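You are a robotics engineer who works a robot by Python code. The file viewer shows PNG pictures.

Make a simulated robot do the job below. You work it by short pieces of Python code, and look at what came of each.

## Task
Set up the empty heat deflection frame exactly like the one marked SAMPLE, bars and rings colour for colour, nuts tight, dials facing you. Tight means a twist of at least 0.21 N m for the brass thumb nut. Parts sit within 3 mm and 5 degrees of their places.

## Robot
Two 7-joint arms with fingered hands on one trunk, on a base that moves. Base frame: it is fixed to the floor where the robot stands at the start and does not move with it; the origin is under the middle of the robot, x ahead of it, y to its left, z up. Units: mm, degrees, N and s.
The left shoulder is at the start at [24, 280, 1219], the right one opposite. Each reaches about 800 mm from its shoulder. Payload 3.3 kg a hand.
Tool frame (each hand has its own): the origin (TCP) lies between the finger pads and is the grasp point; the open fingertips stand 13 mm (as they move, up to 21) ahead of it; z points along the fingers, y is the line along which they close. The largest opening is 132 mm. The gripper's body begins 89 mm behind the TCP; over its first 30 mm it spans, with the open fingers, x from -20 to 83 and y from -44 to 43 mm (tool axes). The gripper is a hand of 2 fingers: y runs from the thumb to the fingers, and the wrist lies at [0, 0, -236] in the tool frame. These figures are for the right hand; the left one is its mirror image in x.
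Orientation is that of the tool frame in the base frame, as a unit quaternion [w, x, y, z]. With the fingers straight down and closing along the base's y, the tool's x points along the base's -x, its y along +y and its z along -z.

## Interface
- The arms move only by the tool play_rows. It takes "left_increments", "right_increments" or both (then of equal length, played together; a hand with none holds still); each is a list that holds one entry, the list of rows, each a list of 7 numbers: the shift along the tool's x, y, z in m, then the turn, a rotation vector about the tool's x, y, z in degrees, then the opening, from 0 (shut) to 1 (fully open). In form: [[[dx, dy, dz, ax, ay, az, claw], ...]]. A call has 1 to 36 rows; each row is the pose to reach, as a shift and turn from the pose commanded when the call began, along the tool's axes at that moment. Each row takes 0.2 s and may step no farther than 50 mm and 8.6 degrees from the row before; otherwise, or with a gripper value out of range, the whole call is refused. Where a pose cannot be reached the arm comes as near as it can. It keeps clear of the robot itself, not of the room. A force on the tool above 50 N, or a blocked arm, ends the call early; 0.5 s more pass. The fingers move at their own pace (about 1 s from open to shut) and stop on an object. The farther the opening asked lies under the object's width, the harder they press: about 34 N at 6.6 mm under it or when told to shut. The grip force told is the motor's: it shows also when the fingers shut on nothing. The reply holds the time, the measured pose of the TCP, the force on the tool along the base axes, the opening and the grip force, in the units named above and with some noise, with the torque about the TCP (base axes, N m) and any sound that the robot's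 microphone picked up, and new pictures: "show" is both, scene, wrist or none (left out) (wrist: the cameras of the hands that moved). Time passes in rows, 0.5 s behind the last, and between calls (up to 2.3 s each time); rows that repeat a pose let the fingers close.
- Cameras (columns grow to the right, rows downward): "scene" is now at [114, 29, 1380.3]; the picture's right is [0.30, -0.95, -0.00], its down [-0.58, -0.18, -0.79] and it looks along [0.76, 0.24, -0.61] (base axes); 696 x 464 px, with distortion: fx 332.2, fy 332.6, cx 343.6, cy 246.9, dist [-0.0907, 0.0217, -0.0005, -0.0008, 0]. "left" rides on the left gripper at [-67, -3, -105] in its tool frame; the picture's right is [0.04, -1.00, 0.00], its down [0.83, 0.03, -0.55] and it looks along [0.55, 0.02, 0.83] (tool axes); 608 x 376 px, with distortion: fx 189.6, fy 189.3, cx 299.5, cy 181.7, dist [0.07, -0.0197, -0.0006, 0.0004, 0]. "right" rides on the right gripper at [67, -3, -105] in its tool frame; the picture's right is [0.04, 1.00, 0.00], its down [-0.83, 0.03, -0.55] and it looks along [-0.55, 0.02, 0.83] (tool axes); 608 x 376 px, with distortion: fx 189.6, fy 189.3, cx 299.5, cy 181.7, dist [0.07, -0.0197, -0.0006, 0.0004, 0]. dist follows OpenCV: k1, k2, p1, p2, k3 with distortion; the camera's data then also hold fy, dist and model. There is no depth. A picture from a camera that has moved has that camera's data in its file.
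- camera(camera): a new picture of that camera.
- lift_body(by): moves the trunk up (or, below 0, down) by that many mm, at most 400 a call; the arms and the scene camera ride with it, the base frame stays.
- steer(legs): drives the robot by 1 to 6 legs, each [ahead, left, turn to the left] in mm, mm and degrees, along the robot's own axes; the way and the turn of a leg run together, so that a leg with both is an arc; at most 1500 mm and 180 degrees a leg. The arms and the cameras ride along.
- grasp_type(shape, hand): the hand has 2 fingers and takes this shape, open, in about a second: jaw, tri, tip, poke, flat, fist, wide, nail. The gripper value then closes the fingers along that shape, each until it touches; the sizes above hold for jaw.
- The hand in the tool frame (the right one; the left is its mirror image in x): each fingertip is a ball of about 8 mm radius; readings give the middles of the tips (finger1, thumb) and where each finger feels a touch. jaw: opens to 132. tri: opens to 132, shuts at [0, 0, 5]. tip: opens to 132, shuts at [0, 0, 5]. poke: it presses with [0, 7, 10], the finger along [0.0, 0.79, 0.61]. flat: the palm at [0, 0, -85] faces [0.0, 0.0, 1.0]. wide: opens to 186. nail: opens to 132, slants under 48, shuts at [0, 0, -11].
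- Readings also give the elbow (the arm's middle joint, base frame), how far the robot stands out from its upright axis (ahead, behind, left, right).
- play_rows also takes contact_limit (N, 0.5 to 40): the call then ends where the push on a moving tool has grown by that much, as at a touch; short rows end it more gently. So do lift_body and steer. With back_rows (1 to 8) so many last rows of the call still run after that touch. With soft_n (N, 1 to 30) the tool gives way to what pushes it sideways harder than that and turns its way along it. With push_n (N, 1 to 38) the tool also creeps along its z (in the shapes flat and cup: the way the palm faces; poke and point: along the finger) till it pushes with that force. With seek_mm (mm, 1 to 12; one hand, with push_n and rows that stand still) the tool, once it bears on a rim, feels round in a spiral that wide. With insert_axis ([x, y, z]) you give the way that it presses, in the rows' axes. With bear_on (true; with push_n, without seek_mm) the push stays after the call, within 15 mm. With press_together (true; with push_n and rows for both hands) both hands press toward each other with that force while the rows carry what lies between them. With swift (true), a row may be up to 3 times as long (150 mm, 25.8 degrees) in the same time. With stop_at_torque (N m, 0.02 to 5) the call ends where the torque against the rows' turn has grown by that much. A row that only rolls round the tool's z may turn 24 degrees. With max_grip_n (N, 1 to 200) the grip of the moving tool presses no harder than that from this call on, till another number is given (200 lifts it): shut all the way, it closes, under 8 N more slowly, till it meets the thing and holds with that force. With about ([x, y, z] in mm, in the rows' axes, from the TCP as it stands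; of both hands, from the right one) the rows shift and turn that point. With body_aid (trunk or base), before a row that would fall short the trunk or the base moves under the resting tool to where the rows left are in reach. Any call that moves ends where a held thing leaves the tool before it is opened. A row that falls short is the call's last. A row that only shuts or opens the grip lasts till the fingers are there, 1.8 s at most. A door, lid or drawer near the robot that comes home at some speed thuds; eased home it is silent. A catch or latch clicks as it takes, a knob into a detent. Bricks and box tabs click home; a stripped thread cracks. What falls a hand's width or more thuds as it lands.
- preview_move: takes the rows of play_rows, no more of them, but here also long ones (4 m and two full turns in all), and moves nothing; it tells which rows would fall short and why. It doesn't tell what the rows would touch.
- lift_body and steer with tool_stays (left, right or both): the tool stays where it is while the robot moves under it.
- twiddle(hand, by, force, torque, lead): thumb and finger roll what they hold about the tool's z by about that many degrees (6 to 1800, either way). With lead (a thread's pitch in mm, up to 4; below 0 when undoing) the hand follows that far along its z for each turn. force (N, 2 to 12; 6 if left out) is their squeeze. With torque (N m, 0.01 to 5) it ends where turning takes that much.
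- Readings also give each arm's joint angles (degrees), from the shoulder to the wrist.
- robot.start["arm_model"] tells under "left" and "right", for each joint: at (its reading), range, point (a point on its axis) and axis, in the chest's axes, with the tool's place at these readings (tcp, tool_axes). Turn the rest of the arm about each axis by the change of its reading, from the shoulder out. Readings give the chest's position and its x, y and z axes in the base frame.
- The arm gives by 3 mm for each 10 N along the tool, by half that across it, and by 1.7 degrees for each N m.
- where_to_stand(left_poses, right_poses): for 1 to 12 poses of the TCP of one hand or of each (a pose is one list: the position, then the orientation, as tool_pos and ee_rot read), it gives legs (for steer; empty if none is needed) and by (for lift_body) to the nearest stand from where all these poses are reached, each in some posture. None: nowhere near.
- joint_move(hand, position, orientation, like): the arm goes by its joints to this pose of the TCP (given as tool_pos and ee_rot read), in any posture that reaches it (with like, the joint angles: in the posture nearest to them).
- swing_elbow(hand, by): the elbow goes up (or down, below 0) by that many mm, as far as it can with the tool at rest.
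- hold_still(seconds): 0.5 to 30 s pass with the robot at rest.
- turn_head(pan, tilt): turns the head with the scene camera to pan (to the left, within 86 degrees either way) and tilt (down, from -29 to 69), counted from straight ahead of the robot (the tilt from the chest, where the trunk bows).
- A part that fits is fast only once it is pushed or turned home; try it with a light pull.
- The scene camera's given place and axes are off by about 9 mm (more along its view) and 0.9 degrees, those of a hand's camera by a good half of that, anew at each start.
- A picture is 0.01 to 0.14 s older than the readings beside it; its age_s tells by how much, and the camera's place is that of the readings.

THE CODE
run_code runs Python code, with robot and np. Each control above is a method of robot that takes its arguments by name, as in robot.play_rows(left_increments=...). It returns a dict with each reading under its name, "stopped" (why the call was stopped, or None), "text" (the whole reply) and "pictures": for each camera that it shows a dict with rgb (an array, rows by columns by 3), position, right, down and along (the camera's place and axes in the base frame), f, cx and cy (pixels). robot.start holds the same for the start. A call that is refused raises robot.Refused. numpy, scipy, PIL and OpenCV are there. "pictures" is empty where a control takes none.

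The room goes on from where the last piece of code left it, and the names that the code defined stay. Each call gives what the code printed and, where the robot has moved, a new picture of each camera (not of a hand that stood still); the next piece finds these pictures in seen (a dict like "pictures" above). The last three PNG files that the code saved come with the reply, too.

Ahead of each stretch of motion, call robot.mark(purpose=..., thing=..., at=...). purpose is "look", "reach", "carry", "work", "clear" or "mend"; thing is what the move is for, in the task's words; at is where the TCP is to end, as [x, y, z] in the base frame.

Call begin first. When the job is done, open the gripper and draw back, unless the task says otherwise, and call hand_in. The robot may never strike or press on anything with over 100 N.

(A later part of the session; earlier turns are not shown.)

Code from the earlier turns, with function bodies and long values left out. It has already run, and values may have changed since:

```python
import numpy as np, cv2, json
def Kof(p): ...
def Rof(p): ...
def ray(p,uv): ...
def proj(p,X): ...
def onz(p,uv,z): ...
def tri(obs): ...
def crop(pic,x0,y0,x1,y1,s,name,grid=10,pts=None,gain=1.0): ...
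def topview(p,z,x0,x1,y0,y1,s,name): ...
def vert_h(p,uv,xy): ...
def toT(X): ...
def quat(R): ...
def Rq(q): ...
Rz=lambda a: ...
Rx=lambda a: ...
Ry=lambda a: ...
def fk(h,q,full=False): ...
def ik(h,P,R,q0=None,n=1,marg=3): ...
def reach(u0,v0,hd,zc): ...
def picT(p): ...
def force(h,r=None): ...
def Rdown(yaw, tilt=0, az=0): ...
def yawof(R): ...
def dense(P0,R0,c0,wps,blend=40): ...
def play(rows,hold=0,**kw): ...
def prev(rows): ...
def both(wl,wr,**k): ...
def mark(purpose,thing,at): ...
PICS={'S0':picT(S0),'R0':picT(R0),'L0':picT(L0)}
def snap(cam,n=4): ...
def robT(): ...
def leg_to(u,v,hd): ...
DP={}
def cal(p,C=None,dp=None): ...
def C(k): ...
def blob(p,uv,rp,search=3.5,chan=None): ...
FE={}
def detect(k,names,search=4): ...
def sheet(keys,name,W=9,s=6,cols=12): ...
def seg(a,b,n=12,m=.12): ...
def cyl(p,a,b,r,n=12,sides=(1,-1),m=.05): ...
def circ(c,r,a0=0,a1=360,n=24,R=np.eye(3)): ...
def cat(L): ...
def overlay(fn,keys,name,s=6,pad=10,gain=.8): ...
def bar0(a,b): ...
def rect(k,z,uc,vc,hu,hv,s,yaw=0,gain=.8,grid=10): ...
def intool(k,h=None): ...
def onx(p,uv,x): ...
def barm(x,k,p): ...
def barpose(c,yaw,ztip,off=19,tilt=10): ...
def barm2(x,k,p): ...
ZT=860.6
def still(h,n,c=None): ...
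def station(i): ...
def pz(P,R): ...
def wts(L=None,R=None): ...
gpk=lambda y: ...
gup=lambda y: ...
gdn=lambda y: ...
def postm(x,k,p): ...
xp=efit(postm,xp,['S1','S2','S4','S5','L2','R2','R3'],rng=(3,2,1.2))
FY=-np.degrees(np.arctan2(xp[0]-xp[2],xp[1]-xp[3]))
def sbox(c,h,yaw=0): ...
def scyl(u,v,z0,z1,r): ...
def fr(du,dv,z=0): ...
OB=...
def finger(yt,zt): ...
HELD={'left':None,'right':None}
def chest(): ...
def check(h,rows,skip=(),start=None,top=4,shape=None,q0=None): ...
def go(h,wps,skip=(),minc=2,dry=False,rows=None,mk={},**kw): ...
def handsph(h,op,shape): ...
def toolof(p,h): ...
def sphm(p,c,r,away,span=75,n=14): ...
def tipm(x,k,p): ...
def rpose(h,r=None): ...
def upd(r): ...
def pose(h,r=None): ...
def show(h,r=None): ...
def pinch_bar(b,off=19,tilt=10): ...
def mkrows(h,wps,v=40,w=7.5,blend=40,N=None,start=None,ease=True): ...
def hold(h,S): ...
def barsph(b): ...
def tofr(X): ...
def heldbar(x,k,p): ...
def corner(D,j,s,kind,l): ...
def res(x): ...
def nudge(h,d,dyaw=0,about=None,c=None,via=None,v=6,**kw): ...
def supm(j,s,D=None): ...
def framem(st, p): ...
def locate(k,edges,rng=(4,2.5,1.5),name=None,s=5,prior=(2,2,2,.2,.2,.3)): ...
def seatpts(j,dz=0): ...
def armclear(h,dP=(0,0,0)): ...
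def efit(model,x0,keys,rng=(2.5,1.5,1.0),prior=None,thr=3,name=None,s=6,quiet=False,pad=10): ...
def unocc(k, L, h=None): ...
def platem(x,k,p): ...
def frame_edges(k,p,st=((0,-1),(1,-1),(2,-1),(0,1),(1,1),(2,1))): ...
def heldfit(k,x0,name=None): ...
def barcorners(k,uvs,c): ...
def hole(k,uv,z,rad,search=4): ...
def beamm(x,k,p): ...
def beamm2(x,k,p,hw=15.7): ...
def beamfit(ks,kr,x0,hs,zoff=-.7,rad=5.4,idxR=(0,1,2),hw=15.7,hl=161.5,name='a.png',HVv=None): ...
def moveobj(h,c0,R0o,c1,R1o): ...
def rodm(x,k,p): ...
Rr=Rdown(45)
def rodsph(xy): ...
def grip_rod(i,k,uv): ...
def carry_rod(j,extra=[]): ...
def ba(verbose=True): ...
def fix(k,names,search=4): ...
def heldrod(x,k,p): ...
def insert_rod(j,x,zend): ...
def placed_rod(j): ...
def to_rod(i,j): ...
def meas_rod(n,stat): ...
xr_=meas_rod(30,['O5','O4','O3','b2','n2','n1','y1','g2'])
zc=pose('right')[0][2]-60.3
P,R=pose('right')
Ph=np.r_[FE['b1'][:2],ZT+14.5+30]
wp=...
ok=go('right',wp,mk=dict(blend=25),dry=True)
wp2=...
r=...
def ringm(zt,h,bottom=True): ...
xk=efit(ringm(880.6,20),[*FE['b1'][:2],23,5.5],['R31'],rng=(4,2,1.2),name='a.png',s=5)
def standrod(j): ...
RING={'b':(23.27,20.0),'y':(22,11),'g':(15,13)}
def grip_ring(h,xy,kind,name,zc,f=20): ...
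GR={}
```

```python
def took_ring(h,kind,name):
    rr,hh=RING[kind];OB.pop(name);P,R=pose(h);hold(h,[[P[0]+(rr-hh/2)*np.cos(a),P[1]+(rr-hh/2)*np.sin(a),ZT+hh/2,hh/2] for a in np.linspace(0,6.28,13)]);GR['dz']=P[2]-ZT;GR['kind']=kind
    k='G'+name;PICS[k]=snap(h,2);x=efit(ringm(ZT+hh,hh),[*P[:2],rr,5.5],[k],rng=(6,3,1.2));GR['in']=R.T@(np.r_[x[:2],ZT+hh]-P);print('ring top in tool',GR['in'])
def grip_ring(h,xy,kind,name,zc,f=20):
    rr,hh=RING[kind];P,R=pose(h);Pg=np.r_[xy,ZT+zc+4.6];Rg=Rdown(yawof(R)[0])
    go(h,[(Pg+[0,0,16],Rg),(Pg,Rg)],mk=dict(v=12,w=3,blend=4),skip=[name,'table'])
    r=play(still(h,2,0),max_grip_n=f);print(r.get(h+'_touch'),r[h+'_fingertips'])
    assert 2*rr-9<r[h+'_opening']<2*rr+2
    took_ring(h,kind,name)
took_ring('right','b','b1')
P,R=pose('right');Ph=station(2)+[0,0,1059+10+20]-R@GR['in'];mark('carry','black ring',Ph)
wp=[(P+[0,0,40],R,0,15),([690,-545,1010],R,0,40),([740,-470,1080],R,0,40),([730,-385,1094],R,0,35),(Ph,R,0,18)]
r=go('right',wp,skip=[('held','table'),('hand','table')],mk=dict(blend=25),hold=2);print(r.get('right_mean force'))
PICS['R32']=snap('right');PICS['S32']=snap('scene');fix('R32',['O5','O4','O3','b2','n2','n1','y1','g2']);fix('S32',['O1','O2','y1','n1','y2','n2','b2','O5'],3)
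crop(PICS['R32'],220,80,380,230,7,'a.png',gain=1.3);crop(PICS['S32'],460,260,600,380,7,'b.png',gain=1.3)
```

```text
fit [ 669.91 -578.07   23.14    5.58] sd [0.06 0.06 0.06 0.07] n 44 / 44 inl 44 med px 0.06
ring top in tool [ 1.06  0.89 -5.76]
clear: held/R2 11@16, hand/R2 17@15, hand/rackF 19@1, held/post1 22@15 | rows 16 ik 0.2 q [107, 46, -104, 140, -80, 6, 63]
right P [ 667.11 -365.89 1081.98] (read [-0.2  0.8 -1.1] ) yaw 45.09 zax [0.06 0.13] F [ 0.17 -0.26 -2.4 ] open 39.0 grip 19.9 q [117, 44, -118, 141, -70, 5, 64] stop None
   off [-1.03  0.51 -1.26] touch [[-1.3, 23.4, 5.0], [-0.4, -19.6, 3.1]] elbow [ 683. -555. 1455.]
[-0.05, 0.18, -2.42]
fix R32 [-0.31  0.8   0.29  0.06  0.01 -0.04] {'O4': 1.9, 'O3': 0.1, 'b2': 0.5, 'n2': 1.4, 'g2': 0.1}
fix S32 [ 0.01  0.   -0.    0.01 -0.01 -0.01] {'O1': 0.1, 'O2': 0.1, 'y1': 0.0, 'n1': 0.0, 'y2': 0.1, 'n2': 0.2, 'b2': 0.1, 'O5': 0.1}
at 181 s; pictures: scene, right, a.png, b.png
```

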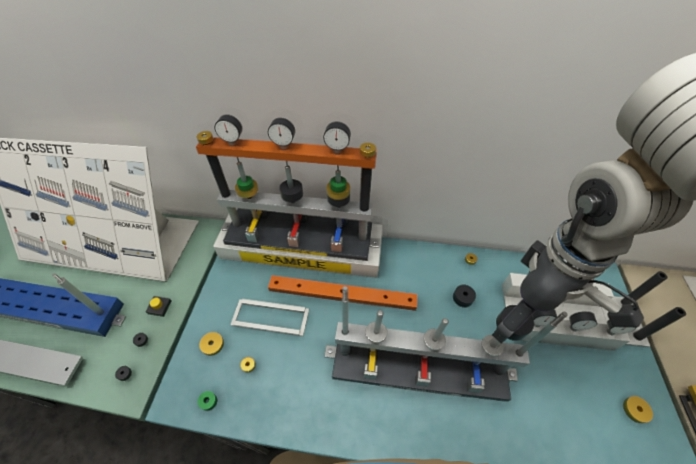

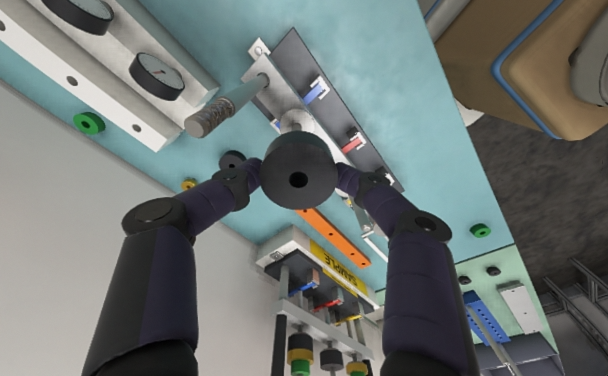

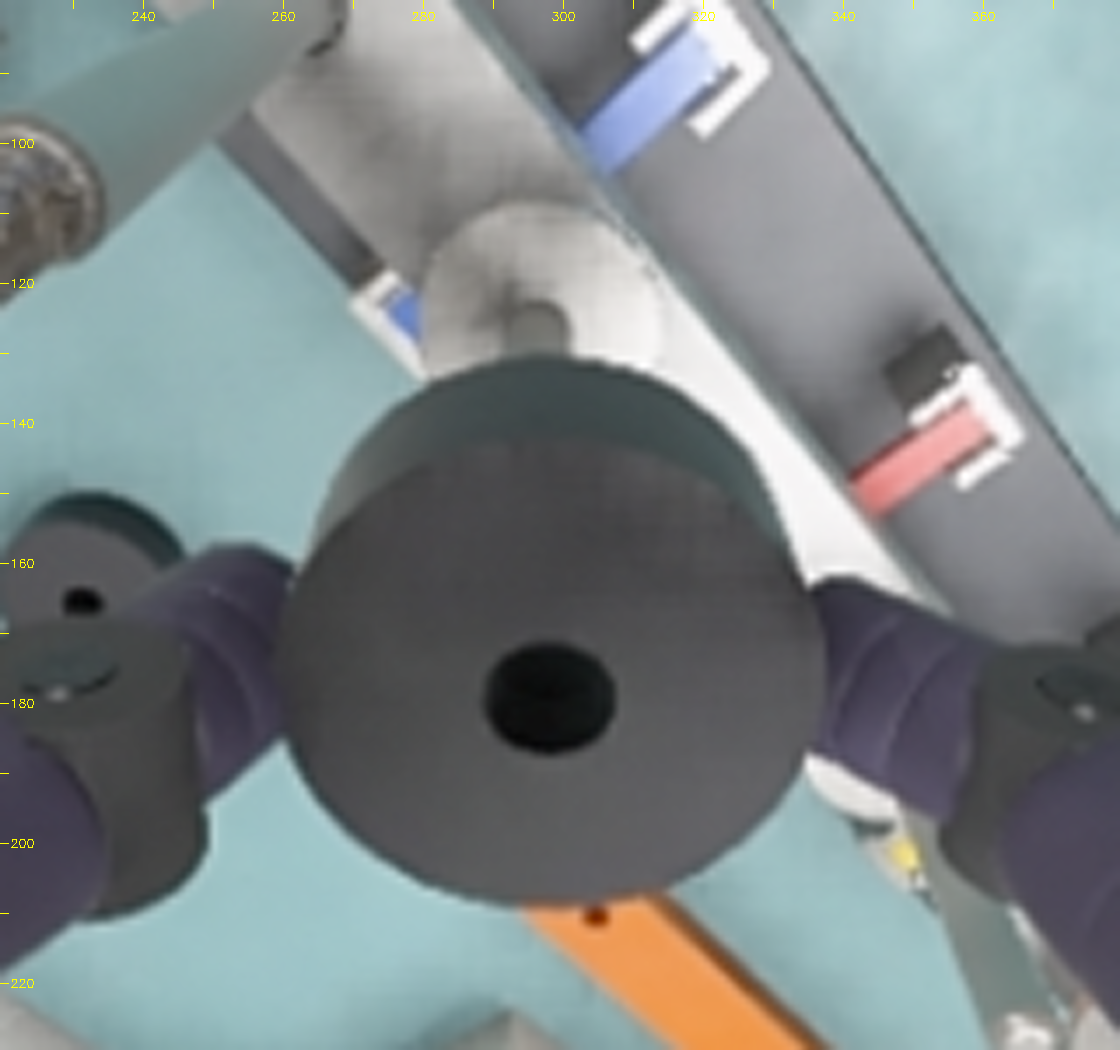

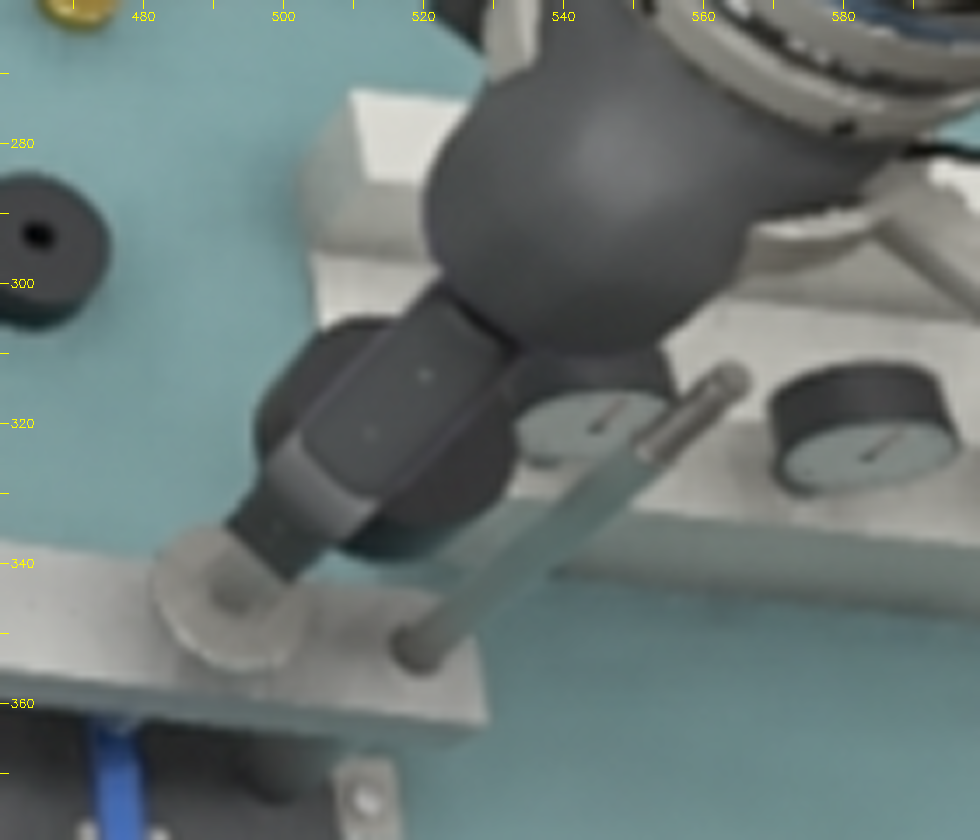

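```python
def collarm(x,k,p):
    c=np.array(x[:3]);az=np.degrees(np.arctan2(*(p['position']-c)[1::-1]))
    return [circ(c,17.76,az-85,az+85,18),circ(c,4.85,az-80,az+80,6)] if k[0]!='S' else [circ(c,17.76,az+45,az+120,6),circ(c,17.76,az-110,az-45,6),circ(c-[0,0,3],17.76,az-40,az+40,6)]
xc=efit(collarm,[*station(2)[:2],988.5],['R32','S32'],rng=(3,2,1.2),name='a.png',s=9);print('collar',tofr(xc))
P,R=pose('right');c=P+DP['R32'][:3]+R@GR['in']
xk=efit(ringm(c[2],20),[*c[:2],23.14,5.58],['R32'],rng=(3,2,1.2));print('ring',tofr([*xk[:2],c[2]]))
def rodtopm(x,k,p):
    c=np.array(x[:3]);az=np.degrees(np.arctan2(*(p['position']-c)[1::-1]));return cyl(p,c-[0,0,30],c-[0,0,5],4.85,10)+[circ(c-[0,0,1.5],4.6,az+110,az+250,8)]
for j in range(3):
    x=efit(rodtopm,[*station(j)[:2],1058],['S31'],rng=(3,2,1.2),prior=[1.5,1.5,.01],name='b.png' if j==2 else None,s=14,quiet=True);print(j,tofr(x))
```

```text
fit [ 667.38 -366.92  990.61] sd [0.2  0.2  0.97] n 40 / 42 inl 37 med px 0.2
collar [  0.62 -95.77 990.61]
fit [ 665.56 -365.1    22.97    5.62] sd [0.08 0.08 0.06 0.11] n 44 / 44 inl 43 med px 0.19
ring [  -1.23  -93.99 1088.03]
0 [  -2.21   95.   1058.  ]
1 [  -3.5     0.36 1058.  ]
2 [  -1.84  -93.81 1058.  ]
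at 181 s; pictures: a.png, b.png
```

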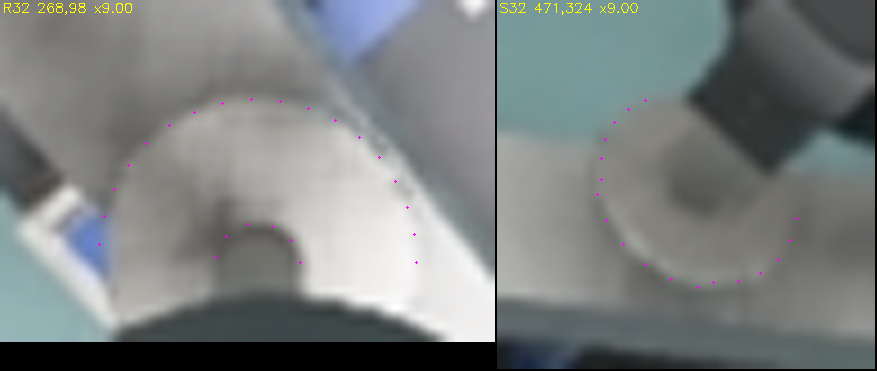

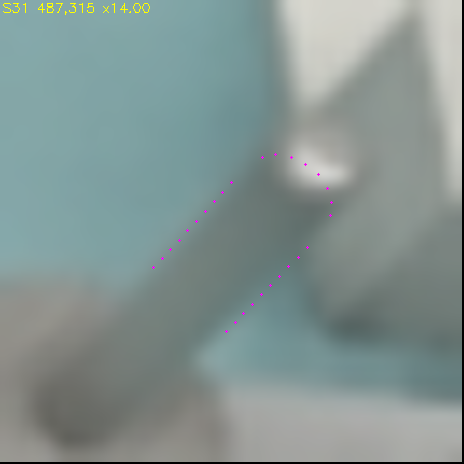

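```python
def drop_ring(h,j,c,aim,zseat,lim=4):
    hh=RING[GR['kind']][1];P,R=pose(h);d=fr(*aim,0)-[c[0],c[1],0];zb=c[2]-hh
    P1=P+d+[0,0,min(-2,1063-zb)];P2=P+d+[0,0,zseat-2.5-zb]
    r=go(h,[(P1,R,0,3),(P2+[0,0,8],R,0,5),(P2,R,0,2.5)],mk=dict(w=1,blend=2),skip=[('held',n) for n in OB if n[0] in 'RCK' and n[1]==str(j)]+[('hand',n) for n in OB if n[0] in 'CK' and n[1]==str(j)],contact_limit=lim)
    z=zb+pose(h)[0][2]-P[2];print('ring bottom now',z,r[h+'_torque']);return r,z
r,z=drop_ring('right',2,[*xk[:2],c[2]],(1.2,-95.8),988.5)
```

```text
clear: hand/post1 12@17, hand/R2 13@6, held/gray 14@21, hand/gray 15@21 | rows 21 ik 0.1 q [102, 42, -124, 132, -64, -11, 55]
right P [ 670.53 -366.09 1003.51] (read [-1.  -1.3 -0. ] ) yaw 45.15 zax [-0.01  0.22] F [-0.15  0.62 -0.5 ] open 39.1 grip 19.9 q [102, 42, -124, 134, -64, -11, 57] stop stopped in row 21 (right hand): the force on the tool changed by as much as was asked; the commanded pose now lies on the row's line, as far along as the tool got
   off [1.03 1.65 3.56] touch [[0.4, 22.9, 5.3], [-0.5, -20.3, 4.7]] elbow [ 702. -545. 1397.]
ring bottom now 989.5566795872169 [0.05, 0.07, -0.01]
at 185 s; pictures: scene, right
```

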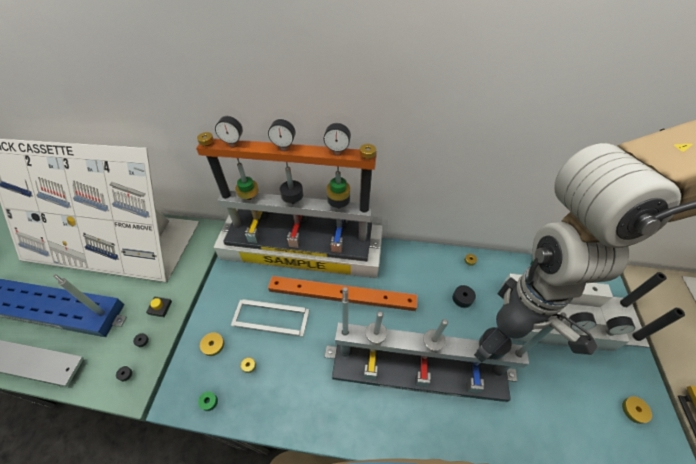

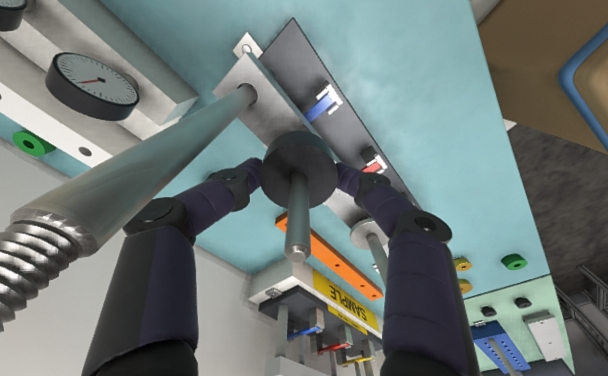

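```python
def release_ring(h,j,z,op):
    rr,hh=RING[GR['kind']];mark('clear','ring',pose(h)[0]+[0,0,70]);r=play(still(h,2,op/132));HELD[h]=None
    s=station(j);OB['K%d_%d'%(j,z)]=scyl(s[0],s[1],z,z+hh,rr)
release_ring('right',2,988,52)
PICS['R33']=snap('right');PICS['S33']=snap('scene')
P,R=pose('right');Ph=np.r_[FE['y2'][:2],ZT+13.5+26];mark('reach','yellow ring',Ph)
wp=[(P+[0,0,78],R,52/132,25),([735,-385,1088],Rr,50/132,35),([738,-480,1070],Rr,.4,40),(Ph+[25,45,75],Rr,58/132,42),(Ph,Rr,60/132,22)]
r=go('right',wp,mk=dict(blend=22));print(r['right_fingertips'])
PICS['R34']=snap('right');xk=efit(ringm(871.6,11),[*FE['y2'][:2],23,5.5],['R34'],rng=(5,2,1.2),name='a.png',s=5)
crop(PICS['R33'],0,190,130,340,7,'b.png',gain=1.2);crop(PICS['R33'],250,120,350,280,6,'c.png',gain=1.2)
```

```text
right P [ 670.74 -366.53 1003.2 ] (read [-1.  -1.3 -0.1] ) yaw 45.14 zax [0.04 0.18] F [-0.25 -0.31  0.8 ] open 52.6 grip 0.3 q [102, 42, -124, 134, -64, -11, 57] stop None
clear: hand/K2_988 0@1, hand/C2 12@1, hand/post1 13@1, hand/R2 14@4 | rows 18 ik 0.2 q [112, 106, -147, 102, -56, -13, -35]
Traceback (most recent call last):
  File "code83", line 9, in <module>
    r=go('right',wp,mk=dict(blend=22));print(r['right_fingertips'])
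  File "code28", line 75, in go
    if not ok or c<minc:raise RuntimeError('not played')
                        ^^^^^^^^^^^^^^^^^^^^^^^^^^^^^^^^
RuntimeError: not played
at 186 s; pictures: scene, right
```

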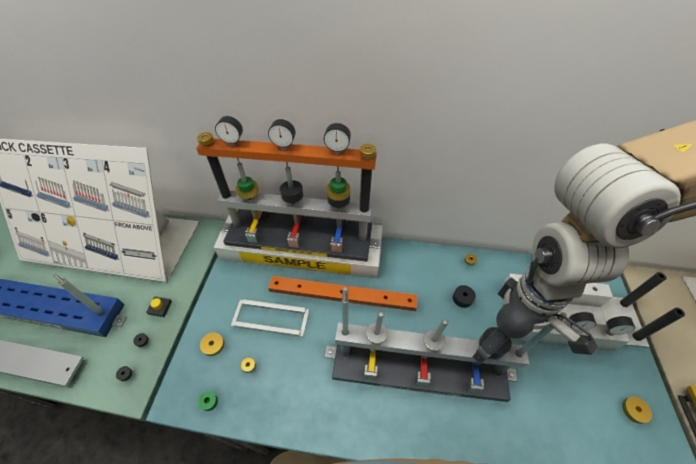

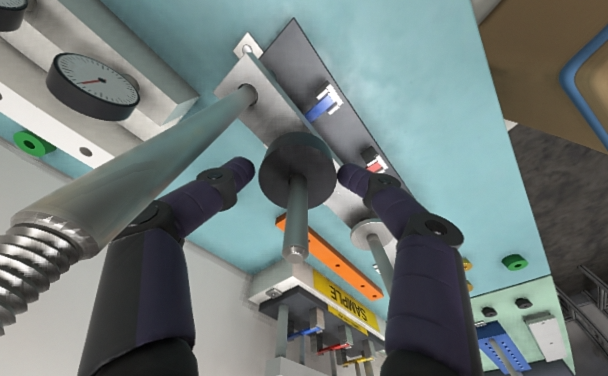

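```python
wp=[(P+[0,0,20],R,56/132,12),(P+[0,0,78],R,56/132,25),([735,-385,1088],Rr,52/132,35),([738,-480,1070],Rr,.4,40),(Ph+[25,45,75],Rr,58/132,42),(Ph,Rr,60/132,22)]
r=go('right',wp,mk=dict(blend=22),skip=['K2_988']);print(r['right_fingertips'])
PICS['R34']=snap('right');xk=efit(ringm(871.6,11),[*FE['y2'][:2],23,5.5],['R34'],rng=(5,2,1.2),name='a.png',s=5)
crop(PICS['R33'],0,190,130,340,7,'b.png',gain=1.2);crop(PICS['R33'],250,120,350,280,6,'c.png',gain=1.2)
```

```text
clear: hand/C2 11@1, hand/post1 13@1, hand/R2 15@6, hand/gray 20@1 | rows 19 ik 0.2 q [112, 106, -147, 102, -56, -13, -35]
right P [ 617.86 -680.22  901.62] (read [ 0.3 -1.9 -0.6] ) yaw 45.13 zax [ 0.2  -0.17] F [ 0.49 -0.51  0.  ] open 59.7 grip 0.0 q [82, 100, -129, 104, -44, -9, -30] stop None
   off [-0.86 -0.73  1.52] touch None elbow [ 482. -721. 1353.]
[[-0.3, 36.7, 4.6], [-0.4, -37.6, 3.9]]
fit [ 619.48 -678.02   23.13    5.51] sd [0.07 0.08 0.06 0.1 ] n 44 / 44 inl 44 med px 0.07
at 191 s; pictures: scene, right, a.png, b.png, c.png
```

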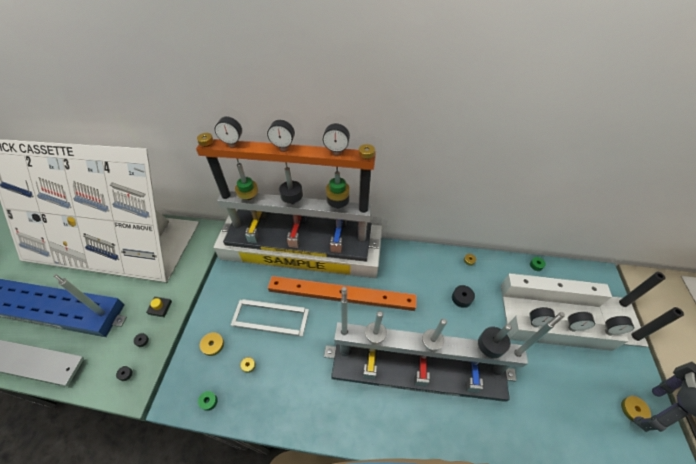

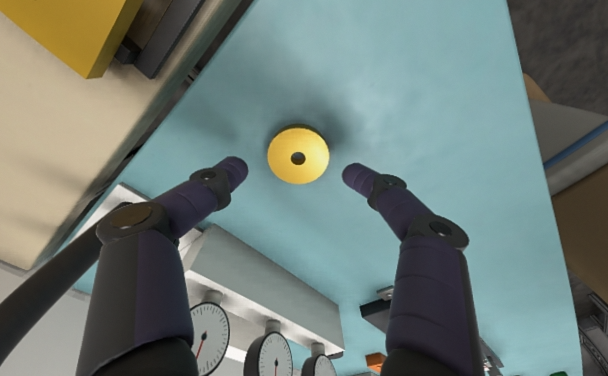

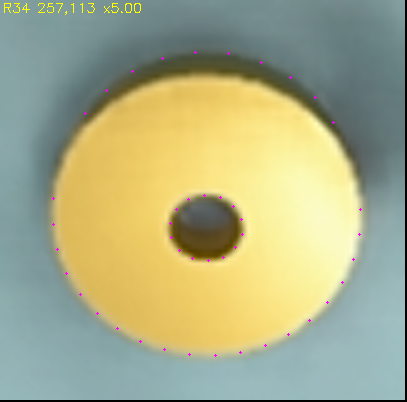

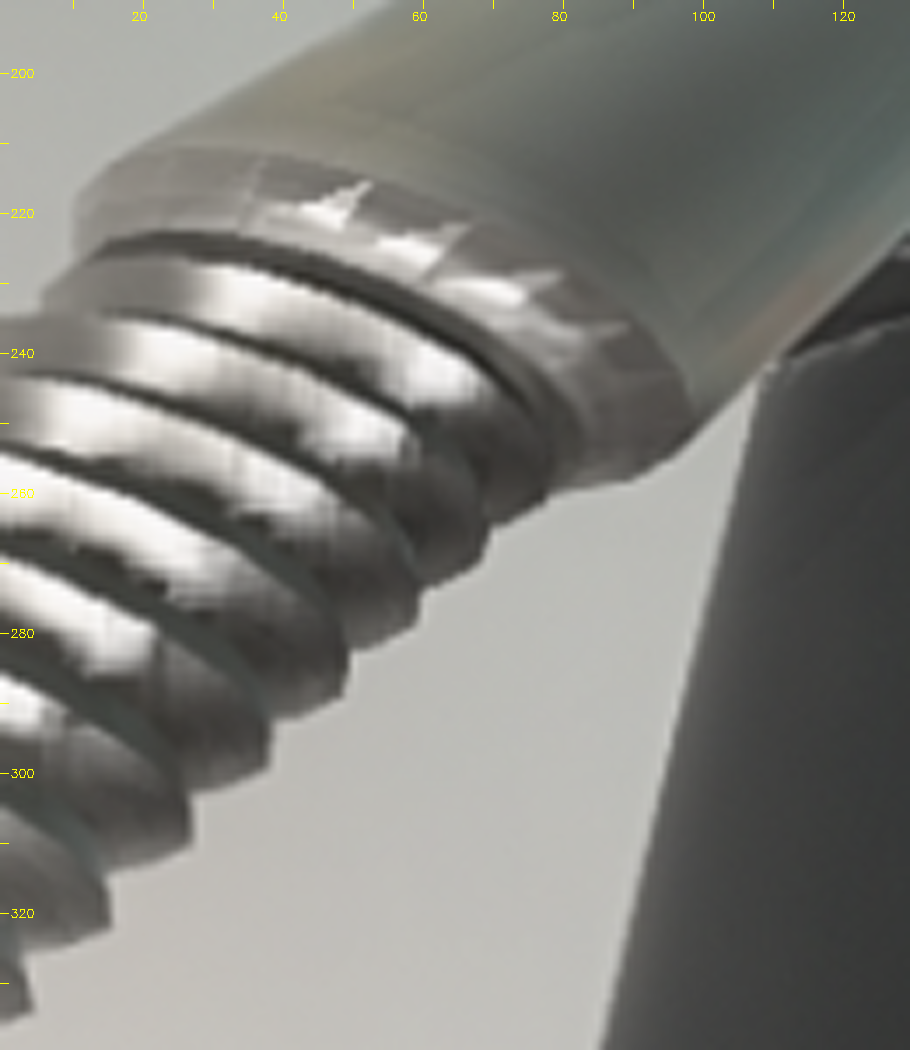

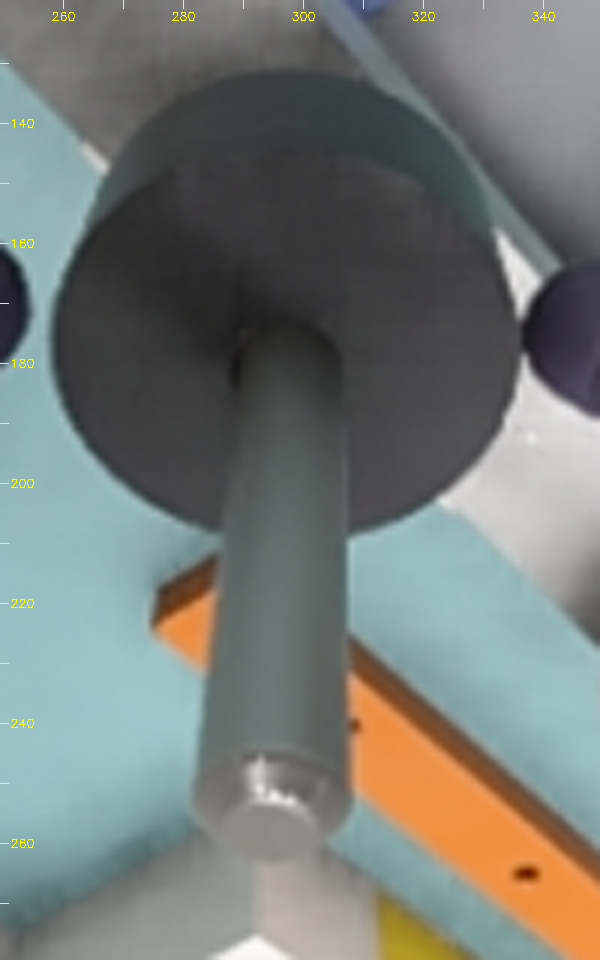

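```python
fix('R33',['O3','O2','O1','g2','n1','y1','g1']);PICS['S34']=snap('scene');fix('S34',['O1','O2','y1','n1','n2','b2','O5'],3)
p=C('R33');zs=[vert_h(p,uv,xp[2:4])[2] for uv in[(77,260),(68.5,269),(59,279),(48.5,289),(38,298.5),(26.5,309.5),(15,322),(4,334)]];print('crests',np.array(zs),np.diff(zs))
def rodup(x,k,p):
    c=np.array(x[:3]);d=np.array([x[3]/57.3,x[4]/57.3,1]);az=np.degrees(np.arctan2(*(p['position']-c)[1::-1]))
    if k[0]=='S':return cyl(p,c-d*25,c-d*5,4.85,8)
    return cyl(p,c-d*45,c-d*4,4.85,12)+[circ(c,3.1,az+90,az+270,8),circ(c-d*2,4.85,az-60,az+60,8)]
x=efit(rodup,[*tri([(C('R33'),(294.2,257.8)),(C('S34'),(509,325.7))])[0],0,0],['R33','S34'],prior=[2,2,2,1,1],rng=(3,2,1.2),name='a.png',s=6);print('rod2 top',tofr(x[:3]))
RING['y']=(23.13,11.0);mark('reach','yellow ring',[*xk[:2],ZT+13.4])
grip_ring('right',xk[:2],'y','y2',8.9)
```

```text
fix R33 [-1.62 -0.42  0.02 -0.03  0.03 -0.05] {'O3': 0.1, 'O2': 0.1, 'O1': 0.1, 'g2': 0.1, 'n1': 0.8, 'g1': 0.3}
fix S34 [ 0.01 -0.    0.01 -0.   -0.01  0.  ] {'O1': 0.1, 'O2': 0.0, 'y1': 0.0, 'n1': 0.1, 'n2': 0.1, 'b2': 0.1, 'O5': 0.1}
crests [1085.39 1086.7  1088.04 1089.32 1090.48 1091.74 1093.06 1094.3 ] [1.3  1.35 1.28 1.16 1.25 1.32 1.24]
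fit [ 668.57 -367.88 1060.54    1.46   -1.31] sd [0.2  0.21 0.21 0.62 0.64] n 52 / 56 inl 46 med px 0.15
rod2 top [   1.83  -96.71 1060.54]
clear: hand/rackF 74@4, hand/dial2 85@3, hand/sl1 96@3, hand/dial1 124@4 | rows 4 ik 0.1 q [80, 92, -135, 100, -35, -8, -27]
right P [ 620.41 -676.71  874.51] (read [-1.9 -1.2 -0.2] ) yaw 45.07 zax [-0.   -0.13] F [-1.02 -0.98  3.1 ] open 59.7 grip 0.0 q [79, 93, -135, 100, -35, -8, -27] stop None
   off [0.93 1.31 0.41] touch [[0.2, 38.6, 13.5], None] elbow [ 510. -719. 1348.]
right P [ 620.32 -676.75  874.12] (read [-1.8 -1.2 -0.2] ) yaw 45.07 zax [ 0.02 -0.14] F [-0.12 -0.16  1.5 ] open 42.0 grip 19.9 q [79, 93, -135, 100, -35, -8, -27] stop None
[[-1.5, 24.1, 4.9], [0.7, -21.9, 5.5]] [[0.0, 27.4, 3.7], [0.9, -27.2, 3.6]]
fit [ 619.94 -676.72   21.67    5.32] sd [0.15 0.15 0.14 0.16] n 33 / 44 inl 24 med px 0.31
ring top in tool [0.24 0.3  2.52]
at 194 s; pictures: scene, right, a.png
```

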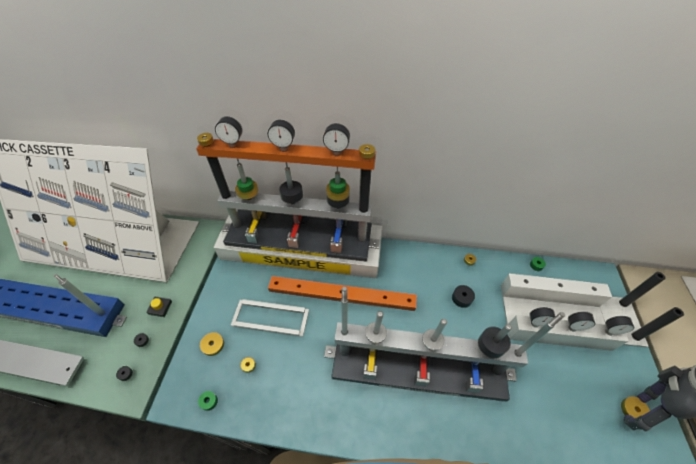

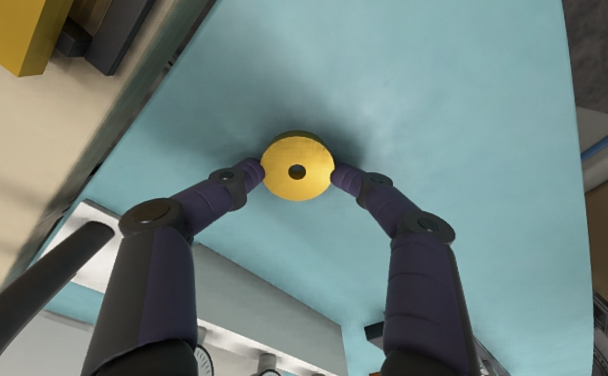

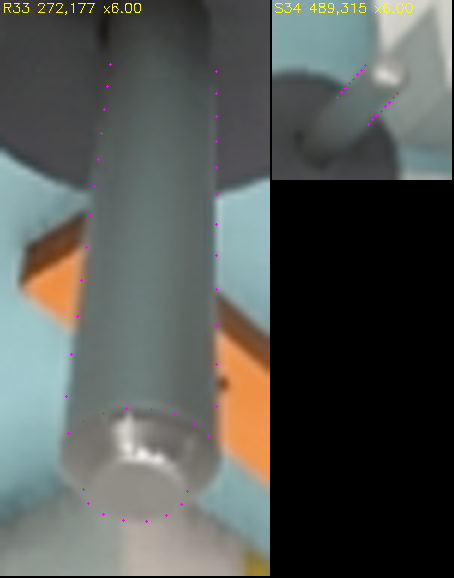

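```python
def ring_in(h,k,kind,uv,name='a.png'):
    rr,hh=RING[kind];P,R=pose(h);c=onz(C(k),uv,ZT+hh);x=efit(ringm(ZT+hh,hh,False),[*c[:2],rr,5.5],[k],rng=(3,2,1.2),name=name,s=5);GR['in']=R.T@(np.r_[x[:2],ZT+hh]-P);print('ring top in tool',GR['in'])
ring_in('right','Gy2','y',(297,171.5))
RTOP={2:(1.8,-96.7)}
def carry_ring(h,j,via):
    P,R=pose(h);hh=RING[GR['kind']][1];Rh=via[-1][1] if len(via[-1])>1 and via[-1][1] is not None else R
    Ph=fr(*RTOP[j],1060.5+9+hh)-Rh@GR['in'];mark('carry','ring',Ph)
    wp=[(P+[0,0,40],R,0,15)]+[(w[0],w[1] if len(w)>1 else None,0,40) for w in via]+[(Ph,Rh,0,18)]
    r=go(h,wp,skip=[('held','table'),('hand','table')],mk=dict(blend=25),hold=2);print(r.get(h+'_mean force'))
def meas_ring(h,n,stat):
    k=h[0].upper()+str(n);PICS[k]=snap(h);fix(k,stat);rr,hh=RING[GR['kind']];P,R=pose(h);c=P+DP[k][:3]+R@GR['in']
    x=efit(ringm(c[2],hh,False),[*c[:2],rr,5.5],[k],rng=(3,2,1.2),name='b.png',s=5);c=np.r_[x[:2],c[2]];print('ring',tofr(c));return c
carry_ring('right',2,[([660,-600,1000],),([740,-480,1080],),([730,-385,1094],)])
c=meas_ring('right',35,['O4','O3','O2','b2','n2','g1','g2'])
```

```text
fit [ 619.27 -678.01   22.99    5.55] sd [0.09 0.1  0.11 0.08] n 33 / 34 inl 30 med px 0.08
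ring top in tool [ 1.62 -0.14  2.52]
clear: held/R2 12@17, hand/R2 16@17, hand/post1 23@12, held/post1 23@17 | rows 18 ik 0.2 q [109, 46, -108, 139, -78, 5, 62]
right P [ 669.79 -368.73 1083.71] (read [-1.  -0.4 -1.1] ) yaw 44.99 zax [-0.05  0.03] F [ 0.09  0.44 -1.3 ] open 39.9 grip 19.8 q [116, 45, -117, 141, -71, 5, 63] stop None
   off [ 0.21 -2.11  0.69] touch [[-1.2, 23.0, 3.7], [0.1, -20.3, 3.9]] elbow [ 683. -561. 1450.]
[0.12, 0.14, -1.41]
fix R35 [-0.97  1.12 -0.39  0.07  0.05 -0.04] {'O4': 0.1, 'O3': 0.1, 'O2': 0.0, 'b2': 1.4, 'n2': 1.7, 'g1': 0.1, 'g2': 0.2}
fit [ 667.73 -368.1    23.11    5.63] sd [0.11 0.1  0.12 0.08] n 31 / 34 inl 31 med px 0.08
ring [   1.    -96.95 1080.8 ]
at 199 s; pictures: scene, right, a.png, b.png
```

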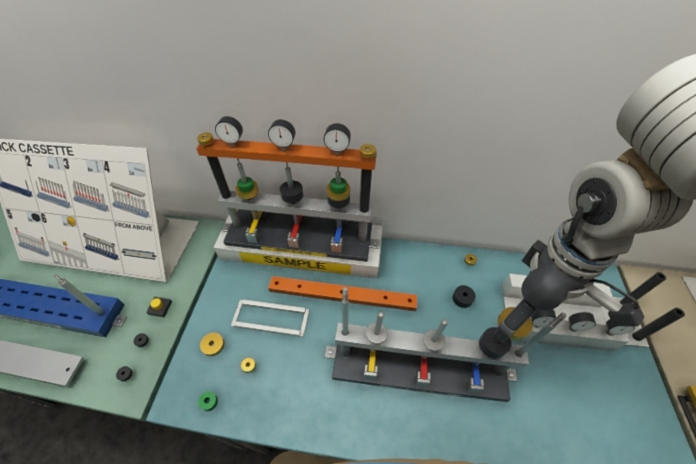

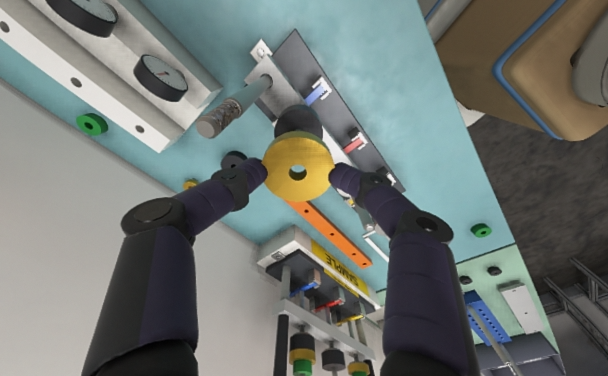

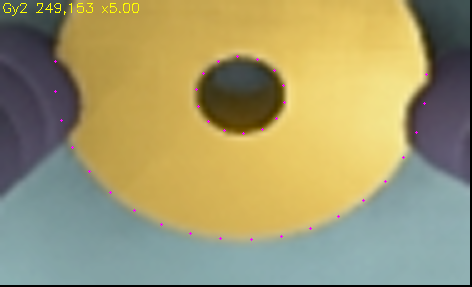

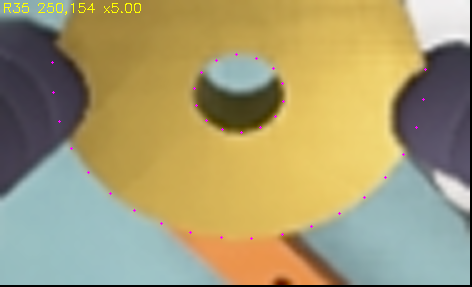

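```python
r,z=drop_ring('right',2,c,(1.3,-96.3),1008.5)
assert 1005<z<1013
release_ring('right',2,1008,54)
P,R=pose('right');g=FE['g2']
for yaw,tl in((45,0),(60,0),(90,0),(45,6)):
    Rg=Rdown(yaw,tl,-10);Ph=np.r_[g[:2],ZT+13.5+26]
    wp=[(P+[0,0,58],R,54/132,20),([760,-400,1085],Rr,.38,40),([890,-510,1000],Rg,44/132,42),(Ph+[0,0,40],Rg,44/132,35),(Ph,Rg,44/132,20),(Ph-[0,0,26],Rg)]
    print(yaw,tl,go('right',wp,mk=dict(blend=25),skip=['K2_1008','K2_988','table','g2'],dry=True))
```

```text
clear: hand/R2 12@6, hand/post1 14@17, held/post1 22@1, held/gray 34@17 | rows 17 ik 0.1 q [104, 43, -122, 134, -67, -7, 57]
right P [ 668.41 -368.4  1023.98] (read [ 0.6 -0.1 -0.7] ) yaw 44.94 zax [-0.26  0.06] F [0.24 0.95 0.2 ] open 39.9 grip 19.5 q [105, 43, -122, 136, -67, -8, 58] stop stopped in row 17 (right hand): the force on the tool changed by as much as was asked; the commanded pose now lies on the row's line, as far along as the tool got
   off [-1.69 -0.32  4.07] touch [[-1.3, 23.1, 3.5], [1.3, -21.4, 4.4]] elbow [ 700. -550. 1413.]
ring bottom now 1010.0652484385098 [0.03, 0.04, 0.02]
right P [ 667.85 -367.21 1022.54] (read [ 1.  -0.3  0.2] ) yaw 45.06 zax [-0.08 -0.02] F [ 0.21 -0.54  0.4 ] open 54.0 grip 0.1 q [104, 43, -122, 136, -67, -8, 58] stop None
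clear: hand/wall -14@15, arm/wall -2@13, hand/R2 12@4, hand/post1 16@1 | rows 17 ik 22.3 q [66, 25, -147, 10, -30, 50, -1]
right hand would fall short: row 14, 15, 16, 17 (row 14: joint 3 at its end (1 is at the shoulder); short by 22.0 mm and 0.0 degrees; the last pose is in reach with the trunk moved by -50.0 mm; with body_aid the robot looks for a place from which the rows are in reach)
45 0 False
clear: hand/wall -14@15, arm/wall -2@13, hand/R2 12@4, hand/rackB 16@17 | rows 17 ik 22.4 q [66, 25, -147, 10, -30, 50, -16]
right hand would fall short: row 14, 15, 16, 17 (row 14: joint 3 at its end (1 is at the shoulder); short by 22.0 mm and 0.0 degrees; the last pose is in reach with the trunk moved by -50.0 mm; with body_aid the robot looks for a place from which the rows are in reach)
60 0 False
clear: hand/wall -19@17, arm/wall -2@15, hand/rackB 10@19, hand/R2 12@5 | rows 19 ik 23.3 q [66, 25, -147, 9, -30, 51, -46]
right hand would fall short: row 15, 16, 17, 18, 19 (row 15: joint 3 at its end (1 is at the shoulder); short by 5.0 mm and 0.0 degrees; the last pose is in reach with the trunk moved by -50.0 mm; with body_aid the robot looks for a place from which the rows are in reach)
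90 0 False
clear: hand/wall -1@15, hand/R2 12@4, arm/wall 15@15, hand/post1 16@1 | rows 17 ik 1.7 q [66, 26, -147, 12, -27, 45, 1]
45 6 False
at 204 s; pictures: scene, right
```

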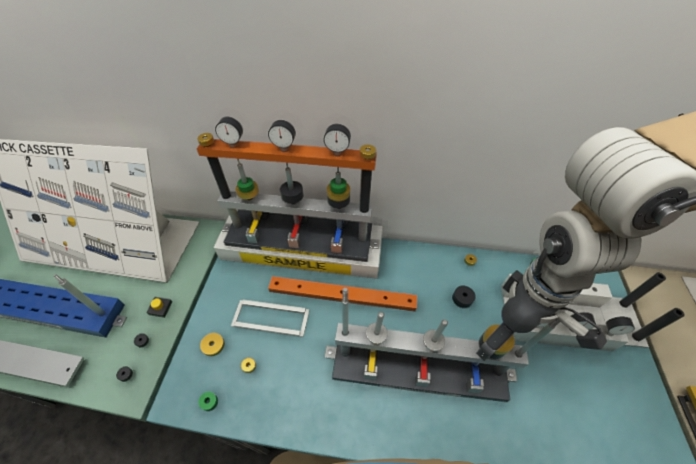

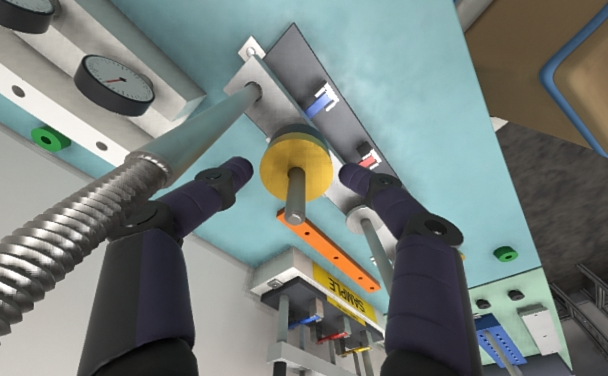

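```python
print([onz(C('R17'),uv,ZT).round() for uv in[(60,244),(250,242),(370,242)]],[onz(C('S34'),uv,ZT).round() for uv in[(450,245),(560,257),(610,263)]])
crop(PICS['R17'],0,200,400,290,3.5,'a.png',gain=1.2)
P,R=pose('right')
for yaw,tl in((0,12),(0,15),(-10,15),(-20,15),(-20,12)):
    Rg=Rdown(yaw,tl,yaw);Pg=np.r_[g[:2],ZT+9]-Rg@[0,0,4.6];Ph=Pg+[0,0,26]
    wp=[(P+[0,0,58],R,54/132,20),([760,-400,1085],Rdown(30,4,30),.38,40),([880,-510,1010],Rg,44/132,42),(Ph+[0,0,40],Rg,44/132,35),(Ph,Rg,44/132,20),(Pg,Rg)]
    print(yaw,tl,go('right',wp,mk=dict(blend=25),skip=['K2_1008','K2_988','table','g2'],dry=True))
def static(h,Pq,Rq_,op,skip=()):
    S=handsph(h,op,'jaw');X=S[:,:3]@Rq_.T+Pq;print(sorted([(round(float((f(X)-S[:,3]).min()),1),n) for n,f in OB.items() if n not in skip])[:4])
for yaw in(-60,-45,-30,30,45):
    Rg=Rdown(yaw,12,yaw);print(yaw,end=' ');static('right',station(2)+[0,0,1019.5+9]-Rg@[0,0,4.6],Rg,40,['K2_1008','K2_988'])
```

```text
[array([ 969., -551.,  861.]), array([ 977., -354.,  861.]), array([ 981., -226.,  861.])] [array([ 975., -351.,  861.]), array([ 970., -627.,  861.]), array([ 966., -754.,  861.])]
clear: hand/R2 13@4, hand/post1 16@1, hand/C2 29@1, hand/wall 32@16 | rows 17 ik 0.2 q [73, 38, -129, 37, -34, 20, 35]
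0 12 True
clear: hand/R2 13@4, hand/post1 16@1, hand/C2 29@1, hand/wall 32@15 | rows 17 ik 0.2 q [74, 43, -128, 46, -31, 13, 36]
0 15 True
clear: hand/R2 13@5, hand/post1 16@1, hand/wall 28@17, hand/C2 29@1 | rows 19 ik 0.2 q [74, 41, -128, 46, -33, 11, 46]
-10 15 True
clear: hand/R2 13@4, hand/post1 16@1, hand/wall 22@19, hand/rackB 28@20 | rows 20 ik 0.2 q [74, 39, -128, 45, -36, 9, 56]
-20 15 True
clear: hand/R2 13@4, hand/post1 16@1, hand/wall 21@18, hand/C2 29@1 | rows 20 ik 0.2 q [73, 36, -129, 36, -38, 17, 55]
-20 12 True
-60 [(15.5, 'R2'), (31.2, 'post1'), (34.4, 'C2'), (48.8, 'gray')]
-45 [(15.5, 'R2'), (23.8, 'post1'), (34.4, 'C2'), (46.6, 'R1')]
-30 [(14.8, 'post1'), (15.5, 'R2'), (34.4, 'C2'), (38.5, 'R1')]
30 [(-4.5, 'post1'), (15.5, 'R2'), (34.4, 'C2'), (48.1, 'gray')]
45 [(1.8, 'post1'), (15.5, 'R2'), (34.4, 'C2'), (48.3, 'gray')]
at 204 s; pictures: scene, a.png
```

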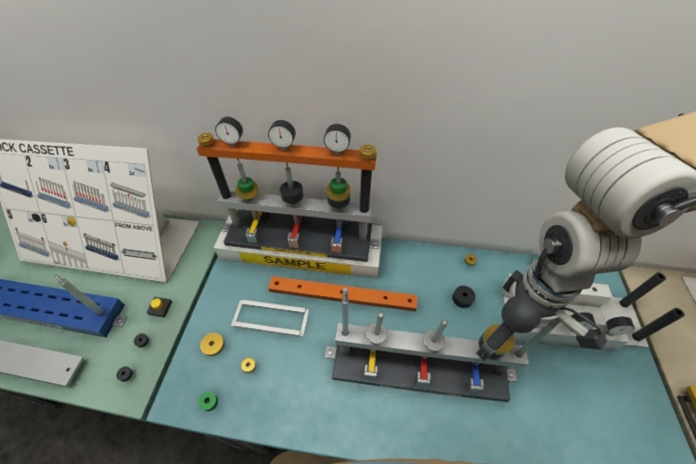

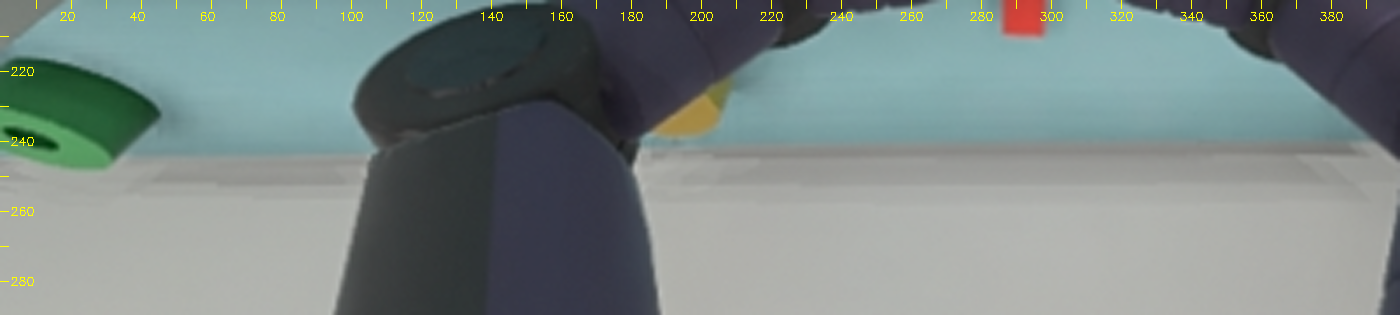

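```python
OB['wall']=sbox((1028,-270,1200),(50,2000,1200),FY)
Rg=Rdown(0,12,0);Pg=np.r_[g[:2],ZT+9.5]-Rg@[0,0,4.6];Ph=Pg+[0,0,26];mark('reach','green ring',Ph)
wp=[(P+[0,0,58],R,54/132,20),([760,-400,1085],Rdown(30,4,30),.38,40),([880,-510,1010],Rg,44/132,42),(Ph+[0,0,40],Rg,44/132,35),(Ph,Rg,44/132,20)]
r=go('right',wp,mk=dict(blend=25),skip=['K2_1008','K2_988']);print(r['right_fingertips'])
PICS['R36']=snap('right');PICS['S36']=snap('scene')
def ringh(x,k,p):
    c=np.array([x[0],x[1],ZT+x[4]]);az=np.degrees(np.arctan2(*(p['position']-c)[1::-1]))
    return [circ(c,x[2],az+80,az+280,20),circ(c,x[3],n=14),circ(c-[0,0,x[4]],x[2],az-55,az+55,10)]
xk=efit(ringh,[*g[:2],15.5,5.5,14],['R36'],rng=(5,3,1.2),name='a.png',s=7)
```

```text
clear: hand/R2 13@4, hand/post1 16@1, hand/g2 18@16, hand/wall 25@16 | rows 16 ik 0.2 q [79, 42, -128, 46, -37, 17, 34]
right P [ 938.85 -560.41  899.72] (read [-1.3 -1.9  0.3] ) yaw -0.05 zax [11.74  0.16] F [ 0.22 -0.05 -0.6 ] open 43.7 grip 0.1 q [78, 44, -125, 46, -40, 16, 31] stop None
   off [ 1.15 -0.92 -0.88] touch None elbow [ 693. -556. 1305.]
[[-0.1, 29.9, 5.0], [-0.4, -31.0, 4.6]]
fit [ 936.71 -558.66   16.05    5.5    13.78] sd [0.24 0.08 0.16 0.09 0.43] n 44 / 44 inl 43 med px 0.07
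at 208 s; pictures: scene, right, a.png
```

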